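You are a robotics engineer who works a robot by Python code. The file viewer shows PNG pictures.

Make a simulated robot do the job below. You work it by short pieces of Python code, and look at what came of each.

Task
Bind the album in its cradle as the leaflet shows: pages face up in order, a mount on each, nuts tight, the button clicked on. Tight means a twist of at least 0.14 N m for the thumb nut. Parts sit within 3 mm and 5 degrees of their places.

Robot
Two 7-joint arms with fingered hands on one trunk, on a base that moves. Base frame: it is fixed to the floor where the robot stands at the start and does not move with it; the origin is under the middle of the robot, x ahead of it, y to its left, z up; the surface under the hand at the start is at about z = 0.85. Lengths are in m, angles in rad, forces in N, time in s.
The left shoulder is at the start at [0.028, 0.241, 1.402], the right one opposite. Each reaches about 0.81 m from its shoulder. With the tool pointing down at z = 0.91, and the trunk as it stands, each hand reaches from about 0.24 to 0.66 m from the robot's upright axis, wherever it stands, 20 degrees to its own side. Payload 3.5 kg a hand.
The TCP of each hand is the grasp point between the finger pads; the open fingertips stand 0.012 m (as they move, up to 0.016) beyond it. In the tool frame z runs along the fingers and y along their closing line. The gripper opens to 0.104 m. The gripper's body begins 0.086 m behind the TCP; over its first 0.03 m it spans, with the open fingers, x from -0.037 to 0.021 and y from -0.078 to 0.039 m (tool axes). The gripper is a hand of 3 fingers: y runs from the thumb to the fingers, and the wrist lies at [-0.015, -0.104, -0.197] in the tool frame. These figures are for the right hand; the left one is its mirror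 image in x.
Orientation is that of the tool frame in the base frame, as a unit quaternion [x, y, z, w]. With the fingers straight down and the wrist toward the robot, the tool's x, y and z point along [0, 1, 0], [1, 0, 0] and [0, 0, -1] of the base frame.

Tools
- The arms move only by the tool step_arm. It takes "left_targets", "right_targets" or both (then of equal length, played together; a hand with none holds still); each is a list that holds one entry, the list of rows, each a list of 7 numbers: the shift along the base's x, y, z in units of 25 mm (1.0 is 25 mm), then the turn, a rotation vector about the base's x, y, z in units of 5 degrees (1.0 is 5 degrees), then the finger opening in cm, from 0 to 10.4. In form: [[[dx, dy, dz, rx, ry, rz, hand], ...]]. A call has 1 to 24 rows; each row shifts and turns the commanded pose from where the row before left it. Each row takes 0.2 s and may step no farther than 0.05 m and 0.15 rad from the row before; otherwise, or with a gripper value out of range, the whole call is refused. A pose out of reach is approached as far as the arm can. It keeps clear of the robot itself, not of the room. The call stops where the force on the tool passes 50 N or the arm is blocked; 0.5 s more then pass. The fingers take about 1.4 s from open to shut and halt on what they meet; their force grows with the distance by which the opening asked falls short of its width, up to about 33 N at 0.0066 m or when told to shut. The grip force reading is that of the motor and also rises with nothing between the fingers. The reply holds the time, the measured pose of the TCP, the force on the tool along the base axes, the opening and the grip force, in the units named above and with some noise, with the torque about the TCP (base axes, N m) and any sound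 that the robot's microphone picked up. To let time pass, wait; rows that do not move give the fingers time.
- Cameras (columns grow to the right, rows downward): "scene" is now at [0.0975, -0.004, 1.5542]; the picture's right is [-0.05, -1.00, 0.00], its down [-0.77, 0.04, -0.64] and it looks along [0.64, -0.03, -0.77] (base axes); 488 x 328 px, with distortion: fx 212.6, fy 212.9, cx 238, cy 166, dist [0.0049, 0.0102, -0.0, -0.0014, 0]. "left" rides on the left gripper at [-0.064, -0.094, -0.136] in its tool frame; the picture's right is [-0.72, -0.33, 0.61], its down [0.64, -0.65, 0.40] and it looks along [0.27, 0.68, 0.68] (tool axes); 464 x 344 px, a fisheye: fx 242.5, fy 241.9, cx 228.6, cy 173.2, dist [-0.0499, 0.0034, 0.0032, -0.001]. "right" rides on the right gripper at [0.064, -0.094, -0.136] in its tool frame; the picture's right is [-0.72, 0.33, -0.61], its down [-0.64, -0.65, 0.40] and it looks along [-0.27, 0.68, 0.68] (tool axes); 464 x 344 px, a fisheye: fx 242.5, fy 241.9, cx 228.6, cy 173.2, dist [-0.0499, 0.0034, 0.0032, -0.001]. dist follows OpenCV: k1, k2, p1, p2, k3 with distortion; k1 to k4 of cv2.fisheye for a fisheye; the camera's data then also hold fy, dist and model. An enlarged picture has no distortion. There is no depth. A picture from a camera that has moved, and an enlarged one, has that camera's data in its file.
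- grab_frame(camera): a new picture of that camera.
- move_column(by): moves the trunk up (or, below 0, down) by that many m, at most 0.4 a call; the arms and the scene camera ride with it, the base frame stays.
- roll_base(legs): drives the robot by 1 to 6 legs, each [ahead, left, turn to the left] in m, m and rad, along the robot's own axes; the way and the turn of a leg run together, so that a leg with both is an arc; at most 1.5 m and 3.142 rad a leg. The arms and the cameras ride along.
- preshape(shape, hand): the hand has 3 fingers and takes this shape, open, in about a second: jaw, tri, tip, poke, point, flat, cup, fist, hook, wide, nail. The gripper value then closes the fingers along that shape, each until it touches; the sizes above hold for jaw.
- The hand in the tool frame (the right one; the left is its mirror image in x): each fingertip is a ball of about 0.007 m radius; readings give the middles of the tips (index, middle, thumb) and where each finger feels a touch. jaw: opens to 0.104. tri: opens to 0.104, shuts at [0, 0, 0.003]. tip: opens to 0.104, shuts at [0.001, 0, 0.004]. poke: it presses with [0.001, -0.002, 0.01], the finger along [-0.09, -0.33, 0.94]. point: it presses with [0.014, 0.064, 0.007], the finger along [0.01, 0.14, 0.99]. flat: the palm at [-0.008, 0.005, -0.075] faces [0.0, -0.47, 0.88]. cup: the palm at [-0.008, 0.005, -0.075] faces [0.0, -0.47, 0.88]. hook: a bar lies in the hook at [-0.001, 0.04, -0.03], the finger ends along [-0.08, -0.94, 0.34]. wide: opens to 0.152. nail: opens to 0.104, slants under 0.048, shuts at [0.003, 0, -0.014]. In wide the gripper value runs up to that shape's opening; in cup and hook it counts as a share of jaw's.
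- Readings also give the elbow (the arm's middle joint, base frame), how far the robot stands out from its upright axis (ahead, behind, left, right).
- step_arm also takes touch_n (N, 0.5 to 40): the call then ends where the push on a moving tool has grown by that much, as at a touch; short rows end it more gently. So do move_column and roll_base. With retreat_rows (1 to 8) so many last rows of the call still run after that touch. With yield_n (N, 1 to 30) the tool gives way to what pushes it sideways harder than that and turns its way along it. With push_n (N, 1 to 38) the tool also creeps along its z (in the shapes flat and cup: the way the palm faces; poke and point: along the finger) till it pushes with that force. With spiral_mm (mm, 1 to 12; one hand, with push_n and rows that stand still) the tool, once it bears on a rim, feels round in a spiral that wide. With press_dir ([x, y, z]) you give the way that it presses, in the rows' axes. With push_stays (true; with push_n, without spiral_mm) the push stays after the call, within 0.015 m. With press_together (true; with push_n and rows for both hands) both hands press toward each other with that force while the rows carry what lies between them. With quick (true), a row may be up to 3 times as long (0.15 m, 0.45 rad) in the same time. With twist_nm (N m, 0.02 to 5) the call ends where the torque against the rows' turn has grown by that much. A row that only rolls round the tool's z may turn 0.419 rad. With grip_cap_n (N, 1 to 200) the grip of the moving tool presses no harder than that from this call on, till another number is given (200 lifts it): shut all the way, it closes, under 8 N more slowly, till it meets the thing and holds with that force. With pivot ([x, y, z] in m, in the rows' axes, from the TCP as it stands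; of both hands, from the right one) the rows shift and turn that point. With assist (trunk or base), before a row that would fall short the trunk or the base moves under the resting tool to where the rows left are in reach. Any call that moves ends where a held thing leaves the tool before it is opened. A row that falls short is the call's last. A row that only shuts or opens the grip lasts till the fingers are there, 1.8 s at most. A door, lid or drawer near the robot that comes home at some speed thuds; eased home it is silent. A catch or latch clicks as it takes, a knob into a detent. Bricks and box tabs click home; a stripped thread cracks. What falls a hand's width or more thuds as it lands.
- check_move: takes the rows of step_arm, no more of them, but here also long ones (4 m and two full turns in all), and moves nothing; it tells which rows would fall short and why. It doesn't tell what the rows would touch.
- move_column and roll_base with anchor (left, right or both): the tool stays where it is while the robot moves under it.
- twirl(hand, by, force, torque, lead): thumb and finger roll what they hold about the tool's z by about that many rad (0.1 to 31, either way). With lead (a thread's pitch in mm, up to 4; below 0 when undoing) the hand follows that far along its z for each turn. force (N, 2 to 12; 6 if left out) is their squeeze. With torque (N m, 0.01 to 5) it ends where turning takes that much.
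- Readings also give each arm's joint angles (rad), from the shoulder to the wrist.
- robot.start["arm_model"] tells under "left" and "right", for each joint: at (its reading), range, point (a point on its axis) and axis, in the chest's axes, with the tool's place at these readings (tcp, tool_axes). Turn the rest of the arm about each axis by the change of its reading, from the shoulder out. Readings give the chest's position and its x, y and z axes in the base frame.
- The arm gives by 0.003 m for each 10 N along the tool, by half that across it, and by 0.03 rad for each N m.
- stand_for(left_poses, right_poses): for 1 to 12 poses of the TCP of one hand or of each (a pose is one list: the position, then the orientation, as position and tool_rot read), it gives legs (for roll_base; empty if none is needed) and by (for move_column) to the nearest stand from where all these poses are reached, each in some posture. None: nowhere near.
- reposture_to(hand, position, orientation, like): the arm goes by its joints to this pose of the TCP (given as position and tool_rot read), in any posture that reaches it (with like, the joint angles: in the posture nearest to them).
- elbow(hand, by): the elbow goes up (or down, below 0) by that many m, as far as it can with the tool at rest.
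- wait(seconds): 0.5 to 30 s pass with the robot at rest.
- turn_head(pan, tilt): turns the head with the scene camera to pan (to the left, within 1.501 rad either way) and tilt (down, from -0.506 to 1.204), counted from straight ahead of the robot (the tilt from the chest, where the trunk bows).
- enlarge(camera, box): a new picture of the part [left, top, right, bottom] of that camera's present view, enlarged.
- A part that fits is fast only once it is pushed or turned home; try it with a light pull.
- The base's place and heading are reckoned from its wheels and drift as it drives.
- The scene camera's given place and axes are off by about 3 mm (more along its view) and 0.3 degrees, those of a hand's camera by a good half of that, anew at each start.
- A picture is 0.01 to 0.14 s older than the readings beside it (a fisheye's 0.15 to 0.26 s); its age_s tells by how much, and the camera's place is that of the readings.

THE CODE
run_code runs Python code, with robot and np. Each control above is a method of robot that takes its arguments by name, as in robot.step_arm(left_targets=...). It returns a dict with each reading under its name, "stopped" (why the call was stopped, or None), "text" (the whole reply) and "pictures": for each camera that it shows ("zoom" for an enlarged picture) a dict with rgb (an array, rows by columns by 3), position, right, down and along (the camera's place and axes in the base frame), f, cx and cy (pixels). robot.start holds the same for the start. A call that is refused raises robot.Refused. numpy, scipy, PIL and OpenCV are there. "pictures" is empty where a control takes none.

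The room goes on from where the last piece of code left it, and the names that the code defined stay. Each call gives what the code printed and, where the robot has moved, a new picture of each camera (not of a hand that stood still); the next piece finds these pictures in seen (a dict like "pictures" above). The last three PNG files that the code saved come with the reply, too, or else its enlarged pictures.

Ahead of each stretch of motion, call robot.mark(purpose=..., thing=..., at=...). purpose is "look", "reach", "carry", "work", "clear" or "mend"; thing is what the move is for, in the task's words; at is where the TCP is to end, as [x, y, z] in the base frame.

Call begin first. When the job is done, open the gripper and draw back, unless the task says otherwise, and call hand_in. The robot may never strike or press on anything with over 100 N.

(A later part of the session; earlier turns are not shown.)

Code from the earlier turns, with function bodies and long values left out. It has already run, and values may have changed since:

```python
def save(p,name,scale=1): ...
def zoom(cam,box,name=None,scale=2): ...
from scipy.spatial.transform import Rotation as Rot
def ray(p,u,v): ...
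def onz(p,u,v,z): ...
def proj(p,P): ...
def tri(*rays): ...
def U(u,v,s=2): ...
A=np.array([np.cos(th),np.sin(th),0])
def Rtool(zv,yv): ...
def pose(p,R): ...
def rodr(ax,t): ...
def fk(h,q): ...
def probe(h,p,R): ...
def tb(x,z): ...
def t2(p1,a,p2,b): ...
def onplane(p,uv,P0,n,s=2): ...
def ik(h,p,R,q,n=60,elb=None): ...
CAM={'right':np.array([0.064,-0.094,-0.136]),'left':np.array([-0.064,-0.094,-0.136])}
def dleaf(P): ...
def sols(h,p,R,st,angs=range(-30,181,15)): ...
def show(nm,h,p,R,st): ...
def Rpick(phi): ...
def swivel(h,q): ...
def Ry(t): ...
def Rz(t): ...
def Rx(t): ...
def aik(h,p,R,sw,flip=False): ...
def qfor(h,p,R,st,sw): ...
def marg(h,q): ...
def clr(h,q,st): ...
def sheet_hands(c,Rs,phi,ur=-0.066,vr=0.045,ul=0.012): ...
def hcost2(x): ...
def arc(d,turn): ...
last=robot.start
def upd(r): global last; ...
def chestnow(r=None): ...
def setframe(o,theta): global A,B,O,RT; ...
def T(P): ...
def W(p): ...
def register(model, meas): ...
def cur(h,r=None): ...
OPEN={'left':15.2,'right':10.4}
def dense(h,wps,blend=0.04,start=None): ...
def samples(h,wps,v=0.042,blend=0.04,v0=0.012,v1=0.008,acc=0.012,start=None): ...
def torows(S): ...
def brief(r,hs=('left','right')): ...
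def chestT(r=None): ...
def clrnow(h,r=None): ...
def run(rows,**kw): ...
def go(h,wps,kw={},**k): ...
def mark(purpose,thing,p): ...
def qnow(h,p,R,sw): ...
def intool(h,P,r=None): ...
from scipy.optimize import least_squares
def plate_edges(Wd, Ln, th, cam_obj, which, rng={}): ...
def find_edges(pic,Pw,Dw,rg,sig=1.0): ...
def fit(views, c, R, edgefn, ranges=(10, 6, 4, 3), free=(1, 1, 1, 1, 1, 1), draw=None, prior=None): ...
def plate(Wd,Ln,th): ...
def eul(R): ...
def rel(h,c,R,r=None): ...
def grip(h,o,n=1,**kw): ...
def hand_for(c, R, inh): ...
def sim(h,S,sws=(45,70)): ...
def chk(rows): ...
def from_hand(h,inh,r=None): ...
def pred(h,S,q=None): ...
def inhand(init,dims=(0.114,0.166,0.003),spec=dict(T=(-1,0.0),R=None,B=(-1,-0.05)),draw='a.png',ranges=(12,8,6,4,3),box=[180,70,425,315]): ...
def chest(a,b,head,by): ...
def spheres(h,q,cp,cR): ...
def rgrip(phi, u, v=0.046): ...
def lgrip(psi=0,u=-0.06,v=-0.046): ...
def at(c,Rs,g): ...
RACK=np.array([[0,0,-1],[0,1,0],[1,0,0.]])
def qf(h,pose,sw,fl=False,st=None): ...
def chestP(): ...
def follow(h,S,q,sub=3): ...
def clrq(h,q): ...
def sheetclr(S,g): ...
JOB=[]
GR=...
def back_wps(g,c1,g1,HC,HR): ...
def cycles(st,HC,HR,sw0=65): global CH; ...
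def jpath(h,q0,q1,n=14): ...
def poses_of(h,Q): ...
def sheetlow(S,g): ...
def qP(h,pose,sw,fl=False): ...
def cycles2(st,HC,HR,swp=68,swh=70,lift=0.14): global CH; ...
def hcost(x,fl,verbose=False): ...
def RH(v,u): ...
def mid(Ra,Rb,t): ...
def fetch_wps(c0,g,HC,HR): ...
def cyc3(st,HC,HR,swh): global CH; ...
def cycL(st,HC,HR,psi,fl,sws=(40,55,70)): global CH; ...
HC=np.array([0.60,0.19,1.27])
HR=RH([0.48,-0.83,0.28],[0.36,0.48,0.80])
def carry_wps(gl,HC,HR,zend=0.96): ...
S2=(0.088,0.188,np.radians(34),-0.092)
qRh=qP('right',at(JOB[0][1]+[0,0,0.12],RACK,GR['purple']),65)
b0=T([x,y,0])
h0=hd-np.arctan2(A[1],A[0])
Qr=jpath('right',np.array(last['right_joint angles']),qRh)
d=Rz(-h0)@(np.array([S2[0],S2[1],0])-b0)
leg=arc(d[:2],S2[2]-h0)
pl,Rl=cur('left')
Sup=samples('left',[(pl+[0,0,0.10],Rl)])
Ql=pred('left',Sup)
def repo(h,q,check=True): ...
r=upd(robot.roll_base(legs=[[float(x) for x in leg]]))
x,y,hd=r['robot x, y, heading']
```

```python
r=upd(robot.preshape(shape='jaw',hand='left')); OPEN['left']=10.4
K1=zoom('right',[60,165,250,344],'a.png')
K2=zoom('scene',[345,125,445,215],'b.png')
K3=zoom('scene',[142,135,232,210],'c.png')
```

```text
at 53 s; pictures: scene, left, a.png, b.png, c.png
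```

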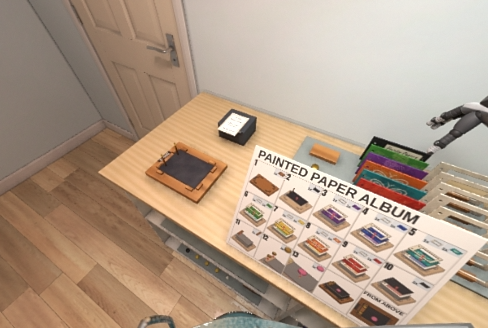

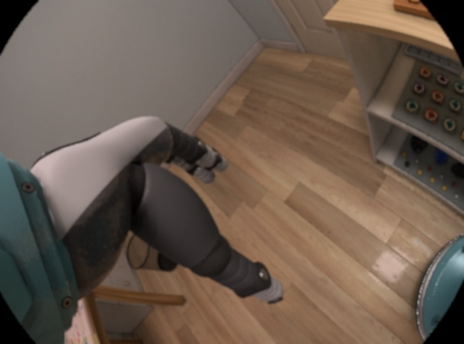

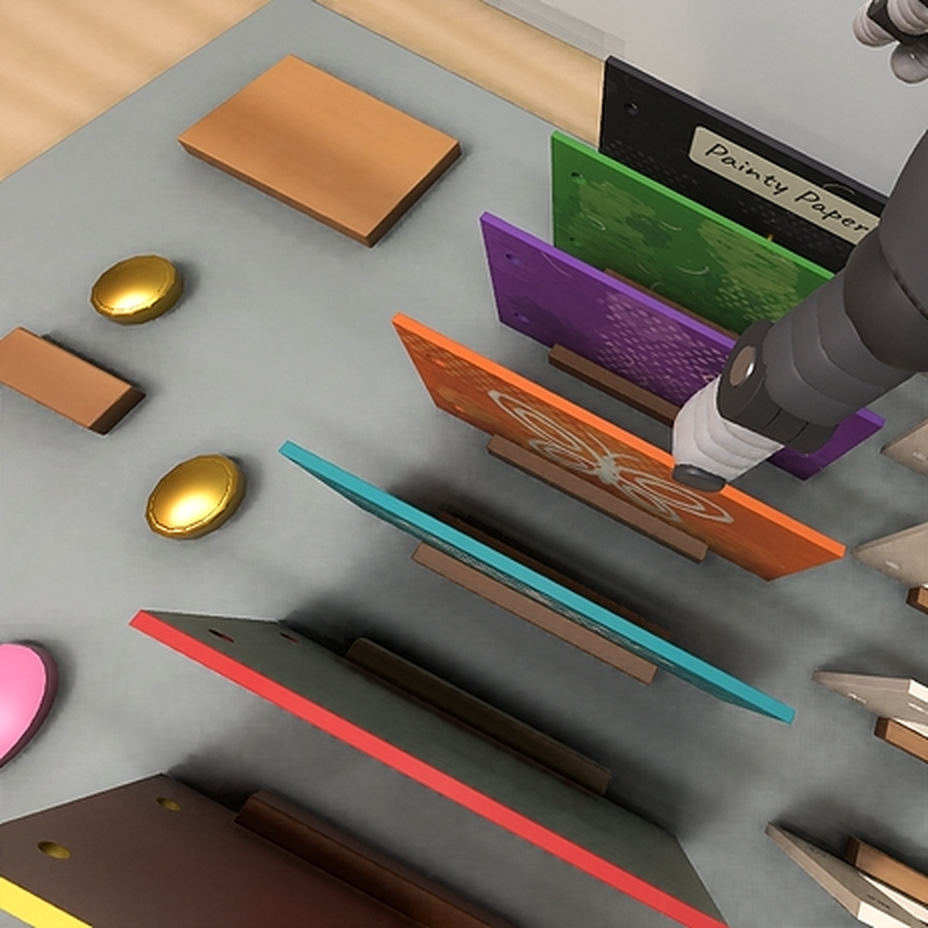

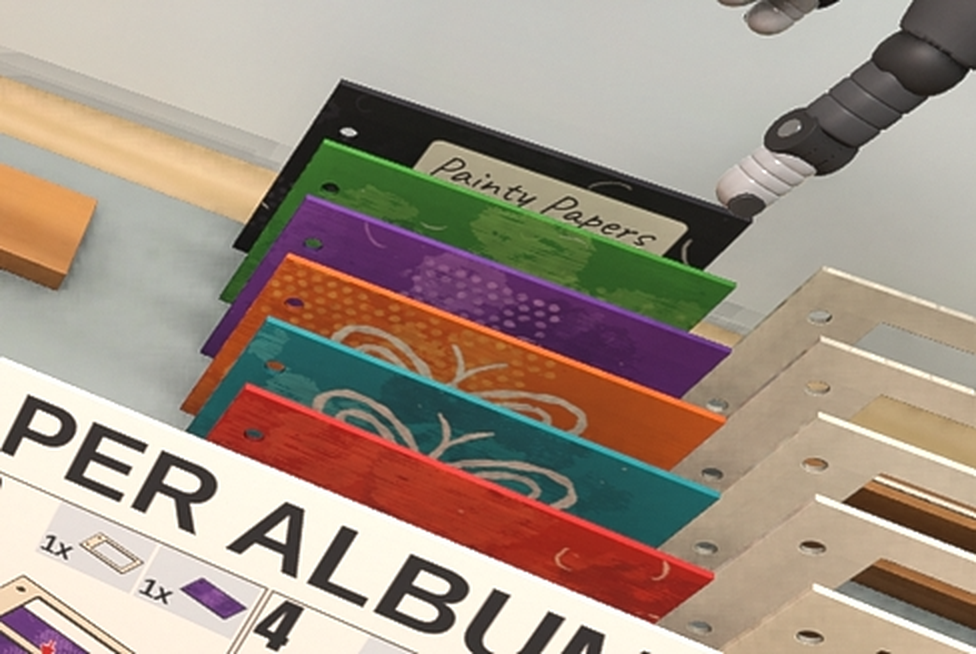

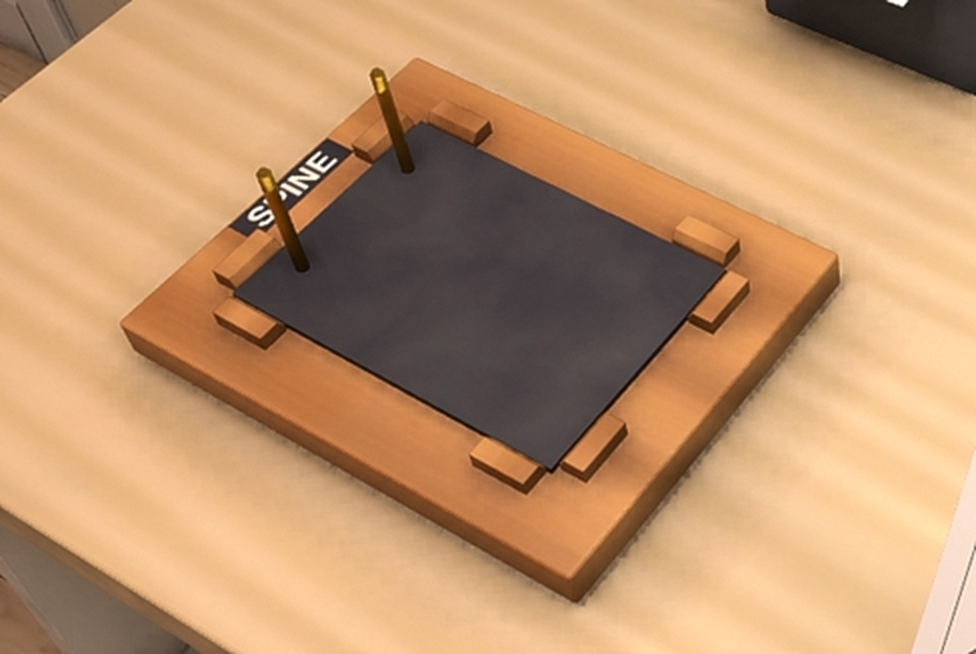

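```python
for n,a,b in [('purpleTL',(303,200),(479,218)),('purpleTR',(729,355),(879,428)),('purpleBL',(200,354),(499,319)),('orangeTL',(286,258),(391,320)),('orangeTR',(724,424),(839,558)),('orangeBL',(180,408),(439,406)),('tealTL',(266,321),(277,451)),('tealTR',(717,501),(790,724)),('greenTL',(323,143),(551,136)),('coverTL',(340,83),(606,61)),('redTL',(244,387),(129,623))]:
    print(n,t2(K2,a,K1,b),T(onz(K1,*U(*b),0.968)))
SH=(0.110,0.162,0.003)
for nm,a0,spec in [('purple',0.798,dict(T=(0,1),L=None,R=None,B=(0.7,1))),('orange',0.757,dict(T=None,L=None,R=None,B=(0.7,1)))]:
    tl=T(onz(K1,*U(*dict(purple=(479,218),orange=(391,320))[nm]),0.968))
    c,R=fit([(K1,spec)],tl+[0.0015,-0.081,-0.055],RACK,plate(*SH),ranges=(8,5,3,2),prior=(8,8,8,2,2,2),draw=nm+'.png'); print(nm,c,eul(R@RACK.T))
c,R=fit([(K3,dict(T=(-.6,.6),R=(-.4,.4),B=(-.6,.6),L=(-.4,.4)))],[0.4987,0.6528,0.8728],np.eye(3),plate(0.114,0.166,0.0035),ranges=(16,10,6,3,2),free=(1,1,0,0,0,1),draw='c.png'); print('cover by scene',c,eul(R))
print([T(onz(K3,*U(*uv),z)) for uv,z in [((302,268),0.8745),((407,170),0.8745),((263,171),0.9355),((377,72),0.9355)]])
```

```text
purpleTL (array([0.7916, 0.1344, 0.9705]), 0.5) [0.7921 0.1348 0.968 ]
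purpleTR (array([ 0.787 , -0.0245,  0.9734]), 0.7) [ 0.789  -0.0253  0.968 ]
purpleBL (array([0.7918, 0.1338, 0.8619]), 0.3) [0.7661 0.1074 0.968 ]
orangeTL (array([0.7517, 0.1346, 0.9713]), 0.4) [0.7521 0.1354 0.968 ]
orangeTR (array([ 0.7477, -0.024 ,  0.9734]), 0.7) [ 0.7488 -0.0247  0.968 ]
orangeBL (array([0.7524, 0.1338, 0.8619]), 1.0) [0.7376 0.1066 0.968 ]
tealTL (array([0.7117, 0.1352, 0.9714]), 0.2) [0.7117 0.1362 0.968 ]
tealTR (array([ 0.7088, -0.0244,  0.9713]), 0.5) [ 0.709  -0.0248  0.968 ]
greenTL (array([0.8311, 0.1332, 0.9718]), 0.9) [0.8324 0.1338 0.968 ]
coverTL (array([0.8708, 0.1344, 0.9761]), 1.1) [0.8751 0.1364 0.968 ]
redTL (array([0.6722, 0.1359, 0.9712]), 0.3) [0.6717 0.1367 0.968 ]
fit: n=166 inl=166 med=0.05 px
purple [0.7929 0.0542 0.9114] [-0.22  0.21 -0.99]
fit: n=163 inl=162 med=0.05 px
orange [0.7524 0.0548 0.9113] [-0.19  0.12 -0.95]
fit: n=159 inl=121 med=0.24 px
cover by scene [0.4963 0.6574 0.8728] [ 0.    0.   -0.02]
[array([0.4639, 0.7241, 0.8745]), array([0.528 , 0.724 , 0.8745]), array([0.4629, 0.7218, 0.9355]), array([0.5267, 0.7213, 0.9355])]
at 53 s; pictures: purple.png, orange.png, c.png
```

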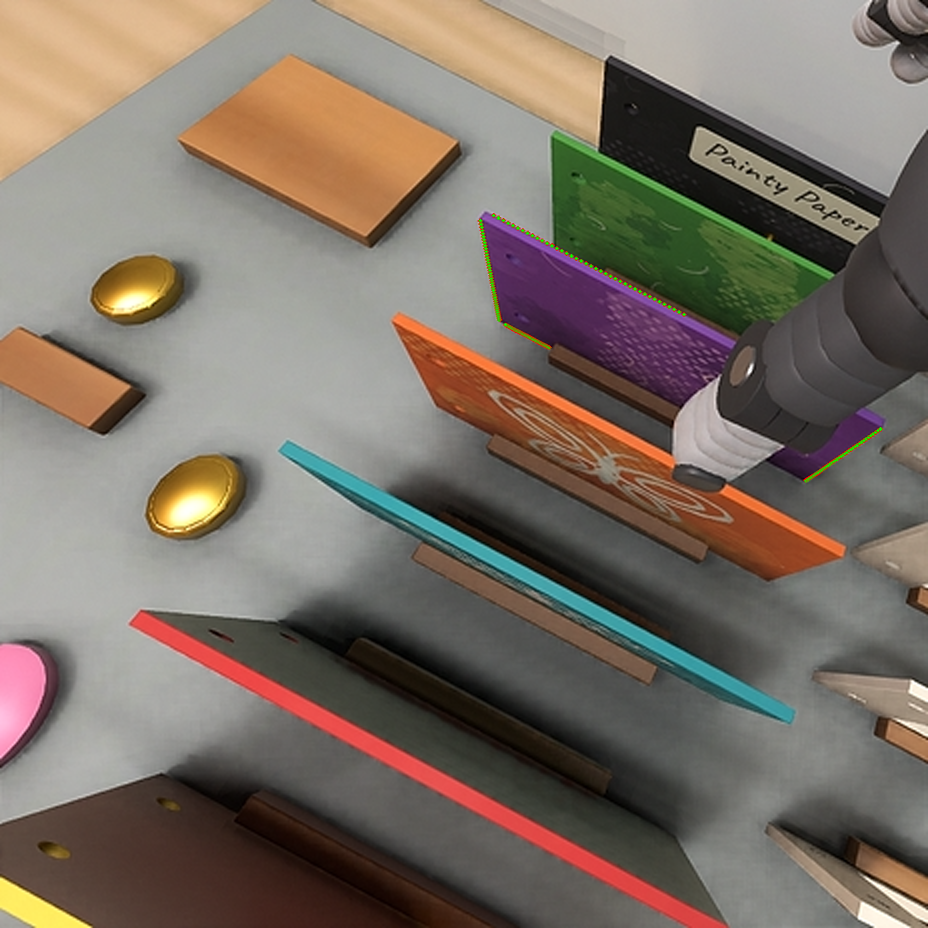

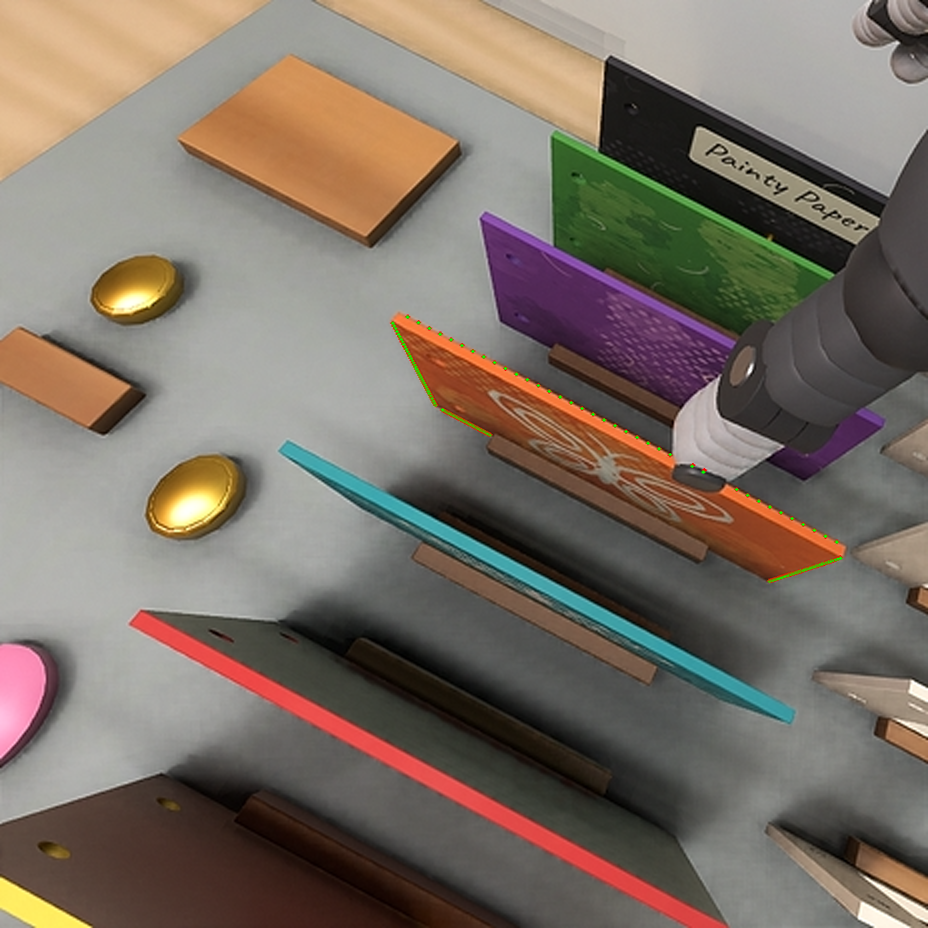

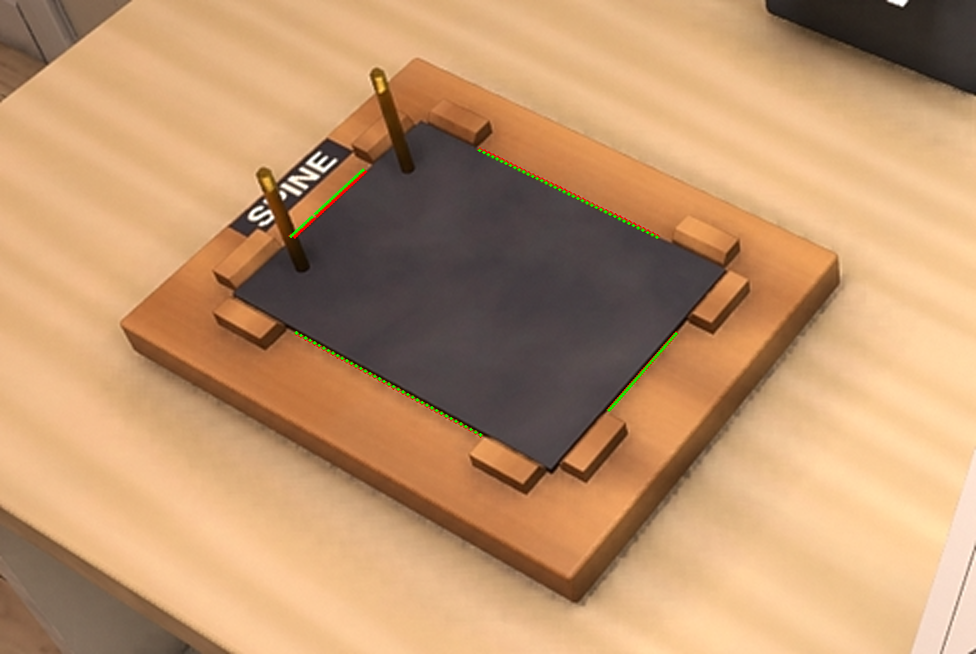

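```python
RK=Rz(np.radians(-1.0))@RACK
HC=np.array([0.60,0.19,1.278]); GL=lgrip(-20,-0.06,-0.046)
ph,Rh=at(HC,HR,GL); WAIT=(ph-Rh[:,2]*0.05,Rh)
qw=qP('left',WAIT,48,True); print(qw,marg('left',qw),clrq('left',qw))
Qj=jpath('left',np.array(last['left_joint angles']),qw,11)
for q,s in zip(Qj,poses_of('left',Qj)):
    sp,rad,E=spheres('left',q,*chestT()); print(np.round(s[0],3),'elbow',np.round(E,2),'clr %.0f'%(1000*clrq('left',q)),'low %.3f'%(sp[:,2]-rad).min())
sc=seen['scene']; print('leaf TL',T(onz(sc,257,146,1.122)),'BL',T(onz(sc,225,244,0.853)))
zoom('left',[50,230,230,344],'a.png');
```

```text
[ 0.9833  0.1029 -1.0253  1.8044 -2.293   0.85   -1.0093] 0.5042823118817518 0.06005805387364251
[-0.108  0.679  1.007] elbow [-0.29  0.47  1.42] clr 495 low 1.000
[-0.022  0.709  1.   ] elbow [-0.28  0.54  1.39] clr 487 low 0.993
[0.075 0.714 0.998] elbow [-0.25  0.6   1.36] clr 417 low 0.990
[0.174 0.691 1.004] elbow [-0.21  0.64  1.32] clr 344 low 0.993
[0.266 0.644 1.018] elbow [-0.16  0.68  1.29] clr 271 low 1.004
[0.342 0.579 1.041] elbow [-0.1   0.69  1.25] clr 196 low 1.015
[0.402 0.506 1.069] elbow [-0.04  0.7   1.21] clr 116 low 1.027
[0.447 0.431 1.1  ] elbow [0.03 0.68 1.18] clr 44 low 1.048
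[0.483 0.361 1.135] elbow [0.09 0.65 1.16] clr 6 low 1.081
[0.513 0.299 1.174] elbow [0.14 0.61 1.15] clr 7 low 1.096
[0.54  0.247 1.217] elbow [0.19 0.56 1.14] clr 60 low 1.090
leaf TL [0.4945 0.3889 1.122 ] BL [0.3464 0.3925 0.853 ]
at 53 s; pictures: a.png
```

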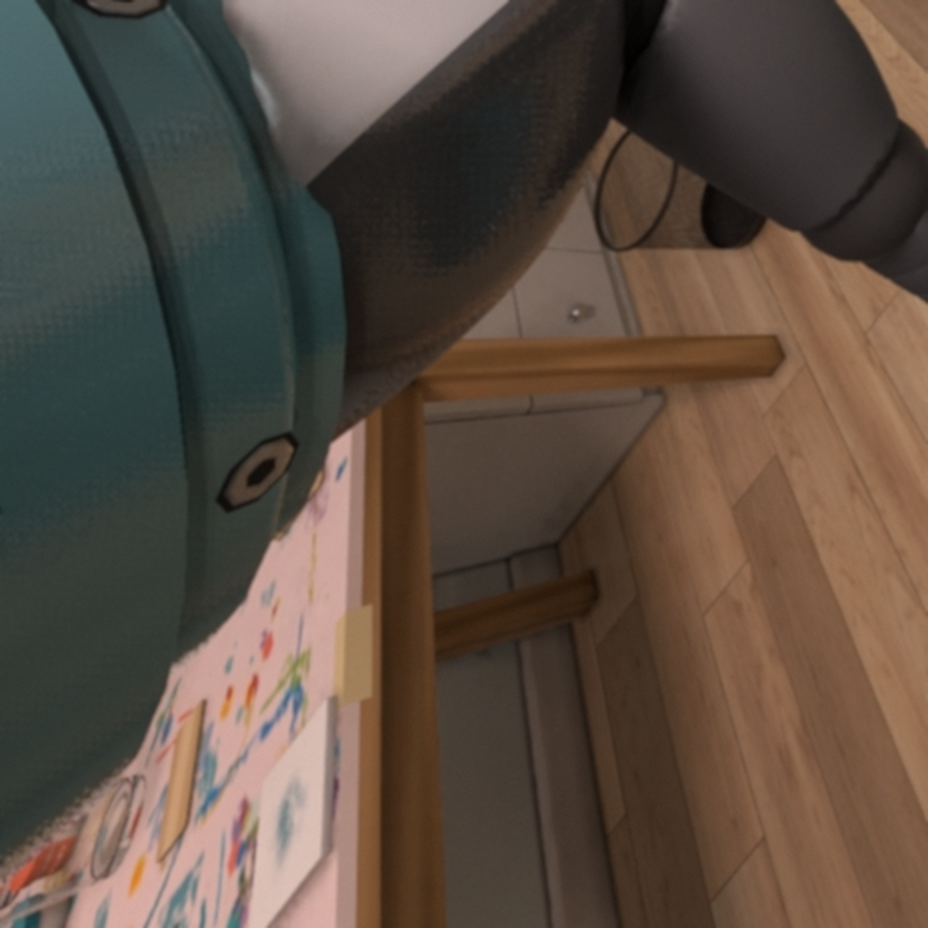

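```python
VIA=at([0.56,0.52,1.24],mid(HR,np.eye(3),0.55),GL)
S=samples('left',[VIA],start=WAIT); Q=follow('left',S,qw); qv=Q[-1]; print(qv,swivel('left',qv),min(marg('left',q) for q in Q),min(clrq('left',q) for q in Q))
Qj=jpath('left',np.array(last['left_joint angles']),qv,11)
for q,s in zip(Qj,poses_of('left',Qj)):
    sp,rad,E=spheres('left',q,*chestT()); print(np.round(s[0],3),'elbow',np.round(E,2),'clr %.0f'%(1000*clrq('left',q)),'low %.3f'%(sp[:,2]-rad).min())
```

```text
[ 0.8363  0.5353 -0.6608  1.9502 -2.0117  1.035  -0.6198] 46.59213139031764 0.5278394373536989 0.04953925965079332
[-0.108  0.679  1.007] elbow [-0.29  0.47  1.42] clr 495 low 1.000
[-0.024  0.712  1.013] elbow [-0.28  0.53  1.4 ] clr 495 low 1.006
[0.066 0.718 1.023] elbow [-0.26  0.58  1.38] clr 437 low 1.015
[0.153 0.701 1.036] elbow [-0.23  0.62  1.35] clr 377 low 1.026
[0.231 0.668 1.054] elbow [-0.19  0.66  1.32] clr 319 low 1.041
[0.297 0.625 1.076] elbow [-0.15  0.68  1.29] clr 264 low 1.059
[0.351 0.581 1.1  ] elbow [-0.11  0.69  1.25] clr 211 low 1.069
[0.396 0.542 1.126] elbow [-0.06  0.69  1.22] clr 165 low 1.084
[0.434 0.511 1.154] elbow [-0.01  0.69  1.19] clr 130 low 1.105
[0.47  0.492 1.181] elbow [0.03 0.67 1.16] clr 109 low 1.109
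[0.502 0.485 1.206] elbow [0.07 0.64 1.13] clr 113 low 1.085
at 53 s; pictures: none, as the robot has not moved
```

```python
def rgrip(phi,u,v=0.042):   # (v,u): where the pads touch
    ph=np.radians(phi); R=Rtool([-np.cos(ph),np.sin(ph),0],[0,0,-1]); return np.array([v,u,0])-0.004*R[:,2],R
def lgrip(psi=-20,u=-0.06,v=-0.045):
    ps=np.radians(psi); R=Rtool([np.cos(ps),np.sin(ps),0],[0,0,-1]); return np.array([v,u,0])-0.004*R[:,2],R
def still(rows,n=2): return rows+[[0,0,0,0,0,0,rows[-1][6]]]*n
GL=lgrip(); ph,Rh=at(HC,HR,GL); WAIT=(ph-Rh[:,2]*0.05,Rh)
g=rgrip(22,-0.02); c0=np.array([0.7929,0.0542,0.913])
mark('reach','purple page',at(c0,RK,g)[0])
r=repo('left',qv)
SL=samples('left',[(*WAIT,3.0)]); SR=samples('right',[(*at(c0+[0,0,0.045],RK,g),2.2)],v=0.02)
pred('left',SL); pred('right',SR)
r=run({'left':still(torows(SL)),'right':still(torows(SR))})
print(r['right_fingertips'],r['left_fingertips'])
```

```text
t=56.9 stopped: None []
  left p [0.5009 0.4852 1.2069] F [-0.7 -0.4  0.8] M [ 0.01 -0.02  0.01] open 0.0977 grip 0.1 sw 73 marg 0.56 clr 113
   q [1.19, 0.763, -1.157, 1.953, -1.902, 0.675, -0.431] asked [ 0.84  0.54 -0.66  1.95 -2.01  1.03 -0.62]
left rows 9 sw [73, 72, 71, 71, 70, 71, 71, 72, 72] 72 marg 0.53 clr 50 end [ 1.27  0.23 -1.35  1.82 -2.31  0.6  -0.67] err 0.0000
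right rows 5 sw [64, 64, 64, 64, 64] 64 marg 0.93 clr 77 end [ 0.15  1.08 -0.01  1.55  0.97 -0.92  0.76] err 0.0001
t=59.7 stopped: None []
  left p [0.5393 0.251  1.2179] F [-0.4 -0.6  0. ] M [0.01 0.02 0.  ] open 0.0288 grip 0.2 sw 71 marg 0.55 clr 60
  right p [0.7924 0.0346 1.0032] F [-0.2  0.2  0.6] M [-0.03 -0.03  0.01] open 0.0219 grip 0.0 sw 64 marg 0.98 clr 75
[[0.0064, 0.0184, 0.0046], [-0.0113, 0.0178, 0.0041], [0.0, -0.0187, 0.0035]] [[-0.0059, 0.0217, 0.0033], [0.0105, 0.0222, 0.004], [0.0004, -0.0216, 0.0028]]
at 60 s; pictures: scene, right, left
```

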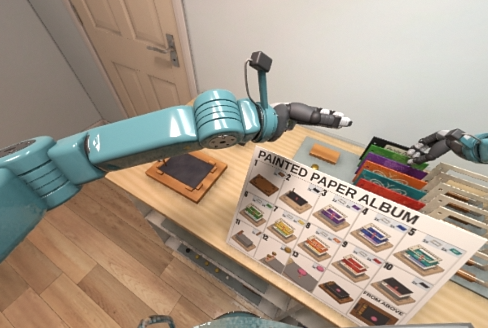

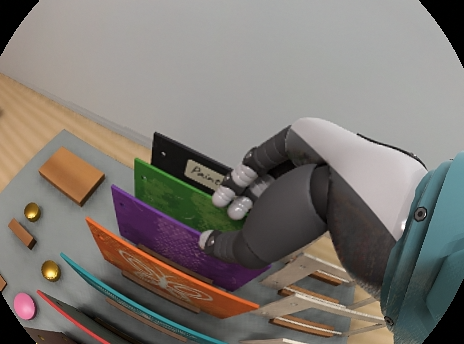

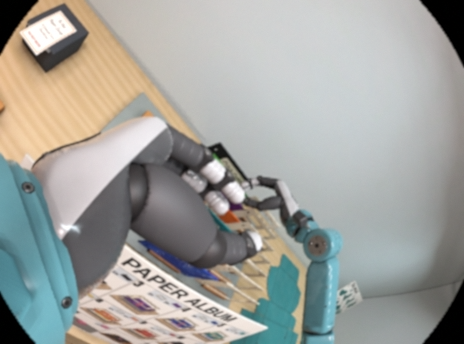

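```python
K4=zoom('right',[75,145,290,330])
for dims in [(0.110,0.162,0.003),(0.1086,0.16,0.003),(0.1072,0.158,0.003)]:
    c,R=fit([(K1,dict(T=(0,1),L=None,R=None,B=(0.7,1))),(K4,dict(T=(0,1),L=None,R=(-1,0),B=(0.7,1)))],c0,RK,plate(*dims),ranges=(6,4,3,2),prior=(8,8,8,2,2,2),draw='a.png'); print(dims,c,eul(R@RACK.T),'top',c[2]+dims[0]/2)
c,R=fit([(K4,dict(T=(0,1),L=None,R=(-1,0),B=(0.7,1)))],c0,RK,plate(*SH),ranges=(6,4,3,2),prior=(8,8,8,2,2,2)); print(c,eul(R@RACK.T))
```

```text
fit: n=323 inl=301 med=0.15 px
(0.11, 0.162, 0.003) [0.7932 0.0534 0.9137] [-0.02  0.03 -0.23] top 0.9687314970540816
fit: n=326 inl=326 med=0.10 px
(0.1086, 0.16, 0.003) [0.792  0.0537 0.9163] [-0.04  0.13 -0.55] top 0.97062298520109
fit: n=326 inl=326 med=0.12 px
(0.1072, 0.158, 0.003) [0.7908 0.0539 0.9189] [-0.11  0.23 -0.85] top 0.9724944386941077
fit: n=165 inl=165 med=0.04 px
[0.7933 0.0546 0.9124] [-0.37  0.43 -1.02]
at 60 s; pictures: a.png
```

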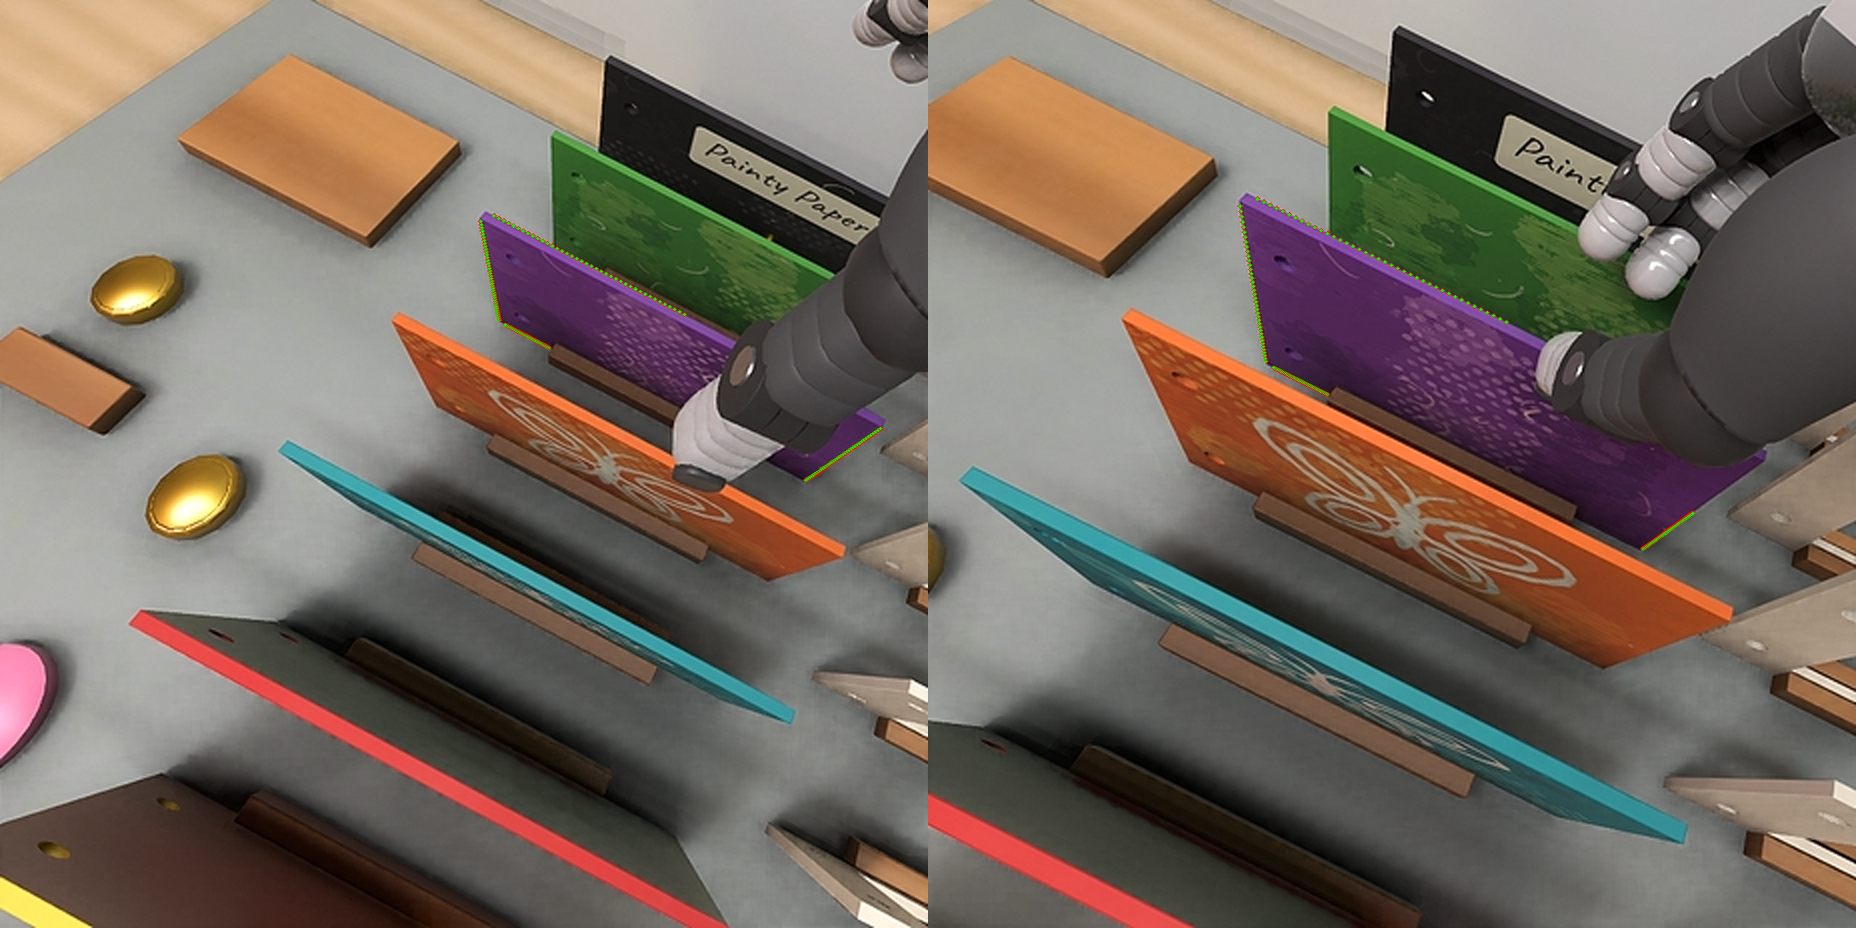

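```python
SH=(0.1088,0.160,0.003); c0=np.array([0.792,0.0537,0.916]); RK=Rz(np.radians(-0.8))@RACK
pg,Rg=at(c0,RK,g)
r=go('right',[(pg,Rg)],v=0.016,v0=0.008,v1=0.005,acc=0.006)
r=grip('right',0.0,grip_cap_n=20); print(r['right_fingertips'])
def fitR(init,dims=SH,spec=dict(T=(0.25,1),L=None,B=(0.0,1)),draw='a.png',ranges=(12,8,5,3,2),box=[60,95,300,335],prior=(10,10,10,6,6,6),edges=None):
    z=zoom('right',box); p,Rh=cur('right'); c,R=p+Rh@init[0],Rh@init[1]
    c,R=fit([(z,spec)],c,R,edges or plate(*dims),ranges=ranges,prior=prior,draw=draw); return c,R
def inv(g): return -g[1].T@g[0],g[1].T      # grip (hand in sheet) <-> sheet in hand
def gripof(h,c,R):
    p,Rh=cur(h); return R.T@(p-c),R.T@Rh
def gdiff(g1,g0): print('  grip at',np.round(g1[0]*1000,1),'moved',np.round((g1[0]-g0[0])*1000,1),'hand turned about (v,u,n)',eul(g1[1]@g0[1].T))
if not r['stopped']:
    mark('carry','purple page',at(HC,HR,g)[0])
    r=run({'right':still(torows(samples('right',[(pg+[0,0,0.03],Rg)],v=0.012,v0=0.006,v1=0.008)),1)}); print(r['right_fingertips'])
    c,R=fitR(inv(g)); print(c,eul(R@RK.T)); g1=gripof('right',c,R); gdiff(g1,g)
```

```text
t=61.2 stopped: None []
  right p [0.7905 0.0312 0.9626] F [ 0.4 -0.5  0.7] M [ 0.01  0.02 -0.02] open 0.0214 grip 0.0 sw 63 marg 1.05 clr 61
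t=63.0 stopped: None ['right_touch: [[0.0061, 0.0013, 0.0045], [-0.0103, 0.0002, 0.0024], [0.0004, -0.0011, 0.0035]]']
  right p [0.7907 0.031  0.9625] F [ 0.5  0.1 -0.1] M [ 0.    0.02 -0.01] open 0.0 grip 20.2 sw 63 marg 1.05 clr 61
[[0.0053, 0.0042, 0.0035], [-0.0105, 0.0053, 0.0031], [0.0002, -0.0068, 0.0032]]
t=64.3 stopped: None ['right_touch: [[0.0059, 0.0009, 0.0039], [-0.01, 0.0012, 0.0028], [-0.0004, -0.0017, 0.003]]']
  right p [0.793  0.0319 0.9916] F [-0.8 -0.7 -1.2] M [ 0.03 -0.01  0.01] open 0.0 grip 20.0 sw 64 marg 1.00 clr 71
[[0.0053, 0.0042, 0.0035], [-0.0105, 0.0053, 0.0031], [0.0002, -0.0067, 0.0015]]
fit: n=100 inl=97 med=0.05 px
[0.8141 0.08   0.9064] [-2.22  4.59  1.5 ]
  grip at [ 81.3 -51.1  28.4] moved [ 35.6 -29.6  28.4] hand turned about (v,u,n) [-1.61 -4.43 -2.32]
at 64 s; pictures: scene, right, a.png
```

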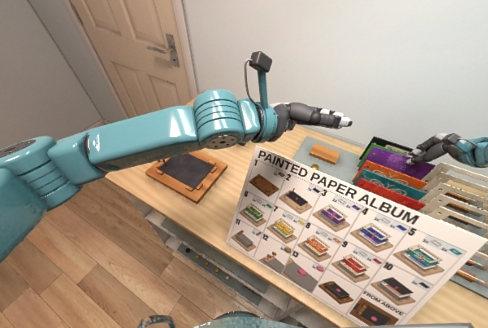

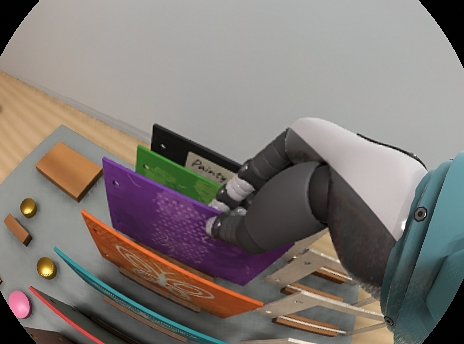

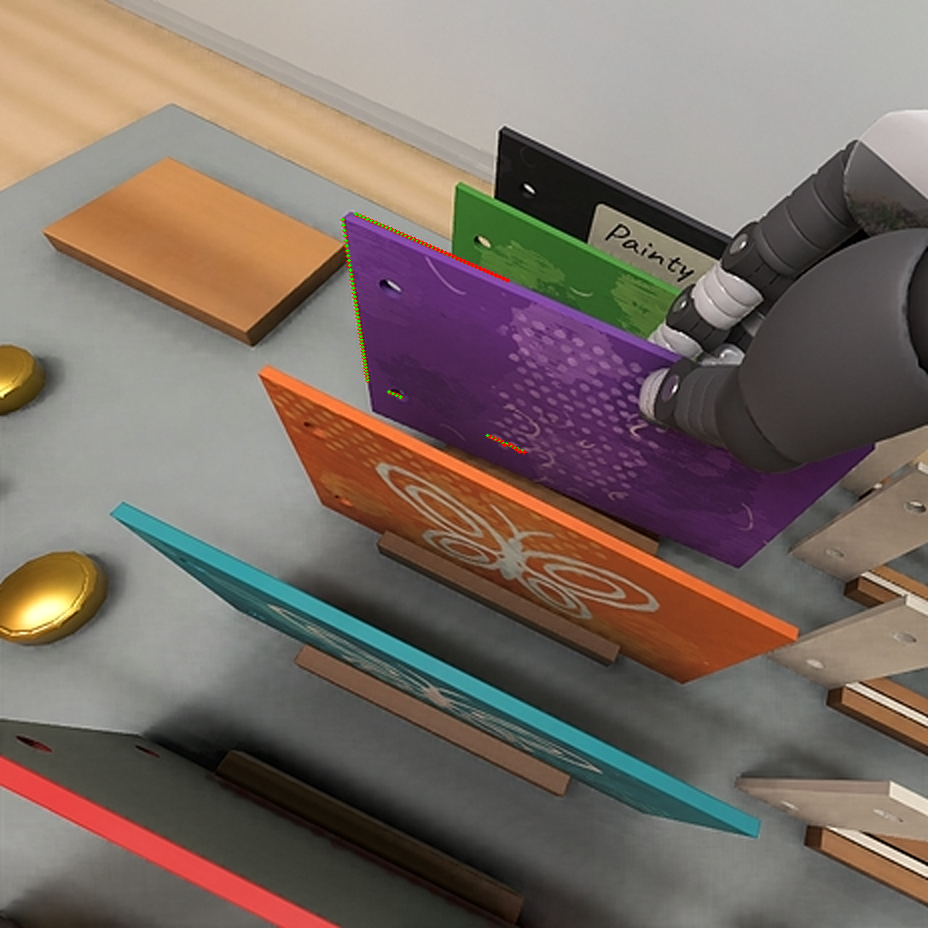

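```python
def corner(k,dims): 
    w,l,t=dims; return dict(TL=[w/2,l/2,t/2],TR=[w/2,-l/2,t/2],BL=[-w/2,l/2,t/2],BR=[-w/2,-l/2,t/2],HT=[0.0325,l/2-0.0125,t/2],HB=[-0.0325,l/2-0.0125,t/2])[k]
def pnp(obs,c,R,dims=SH,prior=(30,30,30,20,20,20)):
    c0_,R0_=np.array(c),R
    def pose(x): return c0_+R0_@x[:3]*1e-3,R0_@Rot.from_rotvec(np.radians(x[3:])).as_matrix()
    def res(x):
        c,R=pose(x); o=[proj(pic,W(c+R@np.array(corner(k,dims))))-np.array(U(*uv)) for pic,d in obs for k,uv in d.items()]
        return np.r_[np.concatenate(o),x/np.array(prior)*0.5]
    s=least_squares(res,np.zeros(6)); print('pnp res',np.round(s.fun[:-6],1)); return pose(s.x)
K5=zoom('right',[60,95,300,335])
c,R=pnp([(K5,dict(TL=(343,219),BL=(374,412),BR=(739,568),HT=(390,287),HB=(395,394)))],c0+[0,0,0.03],RK)
c,R=fit([(K5,dict(T=(0.1,1),L=None,B=None,R=(-1,0.6)))],c,R,plate(*SH),ranges=(4,3,2),prior=(10,10,10,6,6,6),draw='a.png')
print(c,eul(R@RK.T)); g1=gripof('right',c,R); gdiff(g1,g)
```

```text
pnp res [ 0.  -0.1 -1.1 -0.5 -0.2 -0.  -0.4 -0.2  1.7  0.8]
fit: n=148 inl=147 med=0.06 px
[0.7903 0.0539 0.9451] [-0.89  3.41  2.63]
  grip at [ 46.2 -22.8   0.7] moved [ 0.5 -1.3  0.7] hand turned about (v,u,n) [-2.74 -3.27 -0.97]
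at 64 s; pictures: a.png
```

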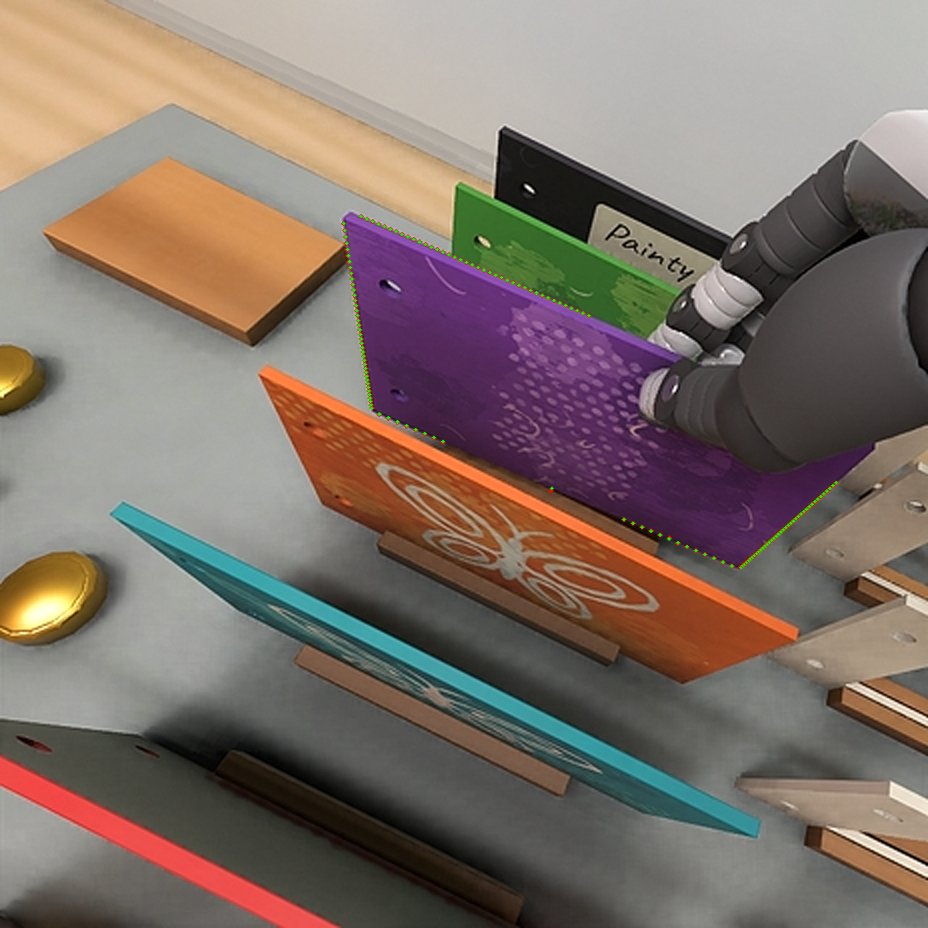

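```python
def sheet_to_pts(S,g,pts):
    m=9
    for p,R,_ in S:
        Rs=R.as_matrix()@g[1].T; c=p-Rs@g[0]; d=np.abs((pts-c)@Rs)-[0.055,0.081,0]; m=min(m,np.linalg.norm(np.clip(d,0,None),axis=1).min())
    return m
def handpts(h):
    p,R=cur(h); return p+np.vstack([np.array(last[h+'_fingertips']),[[0,0.03,-0.04],[0,-0.035,-0.04],CAM[h]]])@R.T
SR=samples('right',fetch_wps(c0,g1,HC,HR),blend=0.04); Q=pred('right',SR)
print('sheet-leaflet %.3f sheet-left hand %.3f'%(sheetclr(SR,g1),sheet_to_pts(SR,g1,handpts('left')))); chk({'right':torows(SR)})
```

```text
right rows 16 sw [64, 65, 62, 54, 47, 40, 35, 32] 32 marg 0.36 clr 76 end [ 0.03  0.8   0.71  2.15  1.65 -1.31  1.65] err 0.0000
sheet-leaflet 0.090 sheet-left hand 0.043
['every row is in reach']
at 64 s; pictures: scene
```

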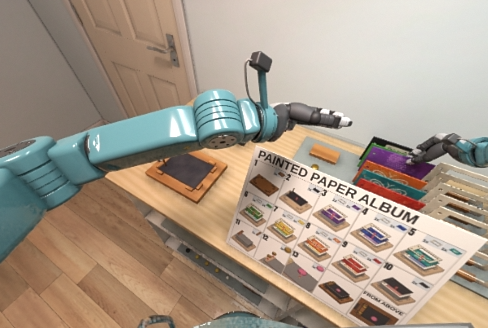

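```python
r=run({'right':still(torows(SR))}); print(r['right_joint angles'])
H1=zoom('right',[60,95,300,335],'a.png'); H2=zoom('left',[215,25,455,265],'b.png')
```

```text
t=68.0 stopped: None ['right_touch: [[0.0048, 0.0012, 0.0043], [-0.0101, 0.0016, 0.0028], [0.0002, -0.0021, 0.0034]]']
  right p [0.6119 0.1406 1.2712] F [ 0.7 -0.7 -0.5] M [-0.02 -0.02  0.05] open 0.0 grip 20.1 sw 32 marg 0.36 clr 85
[0.03, 0.808, 0.705, 2.152, 1.655, -1.302, 1.648]
at 68 s; pictures: scene, right, a.png, b.png
```

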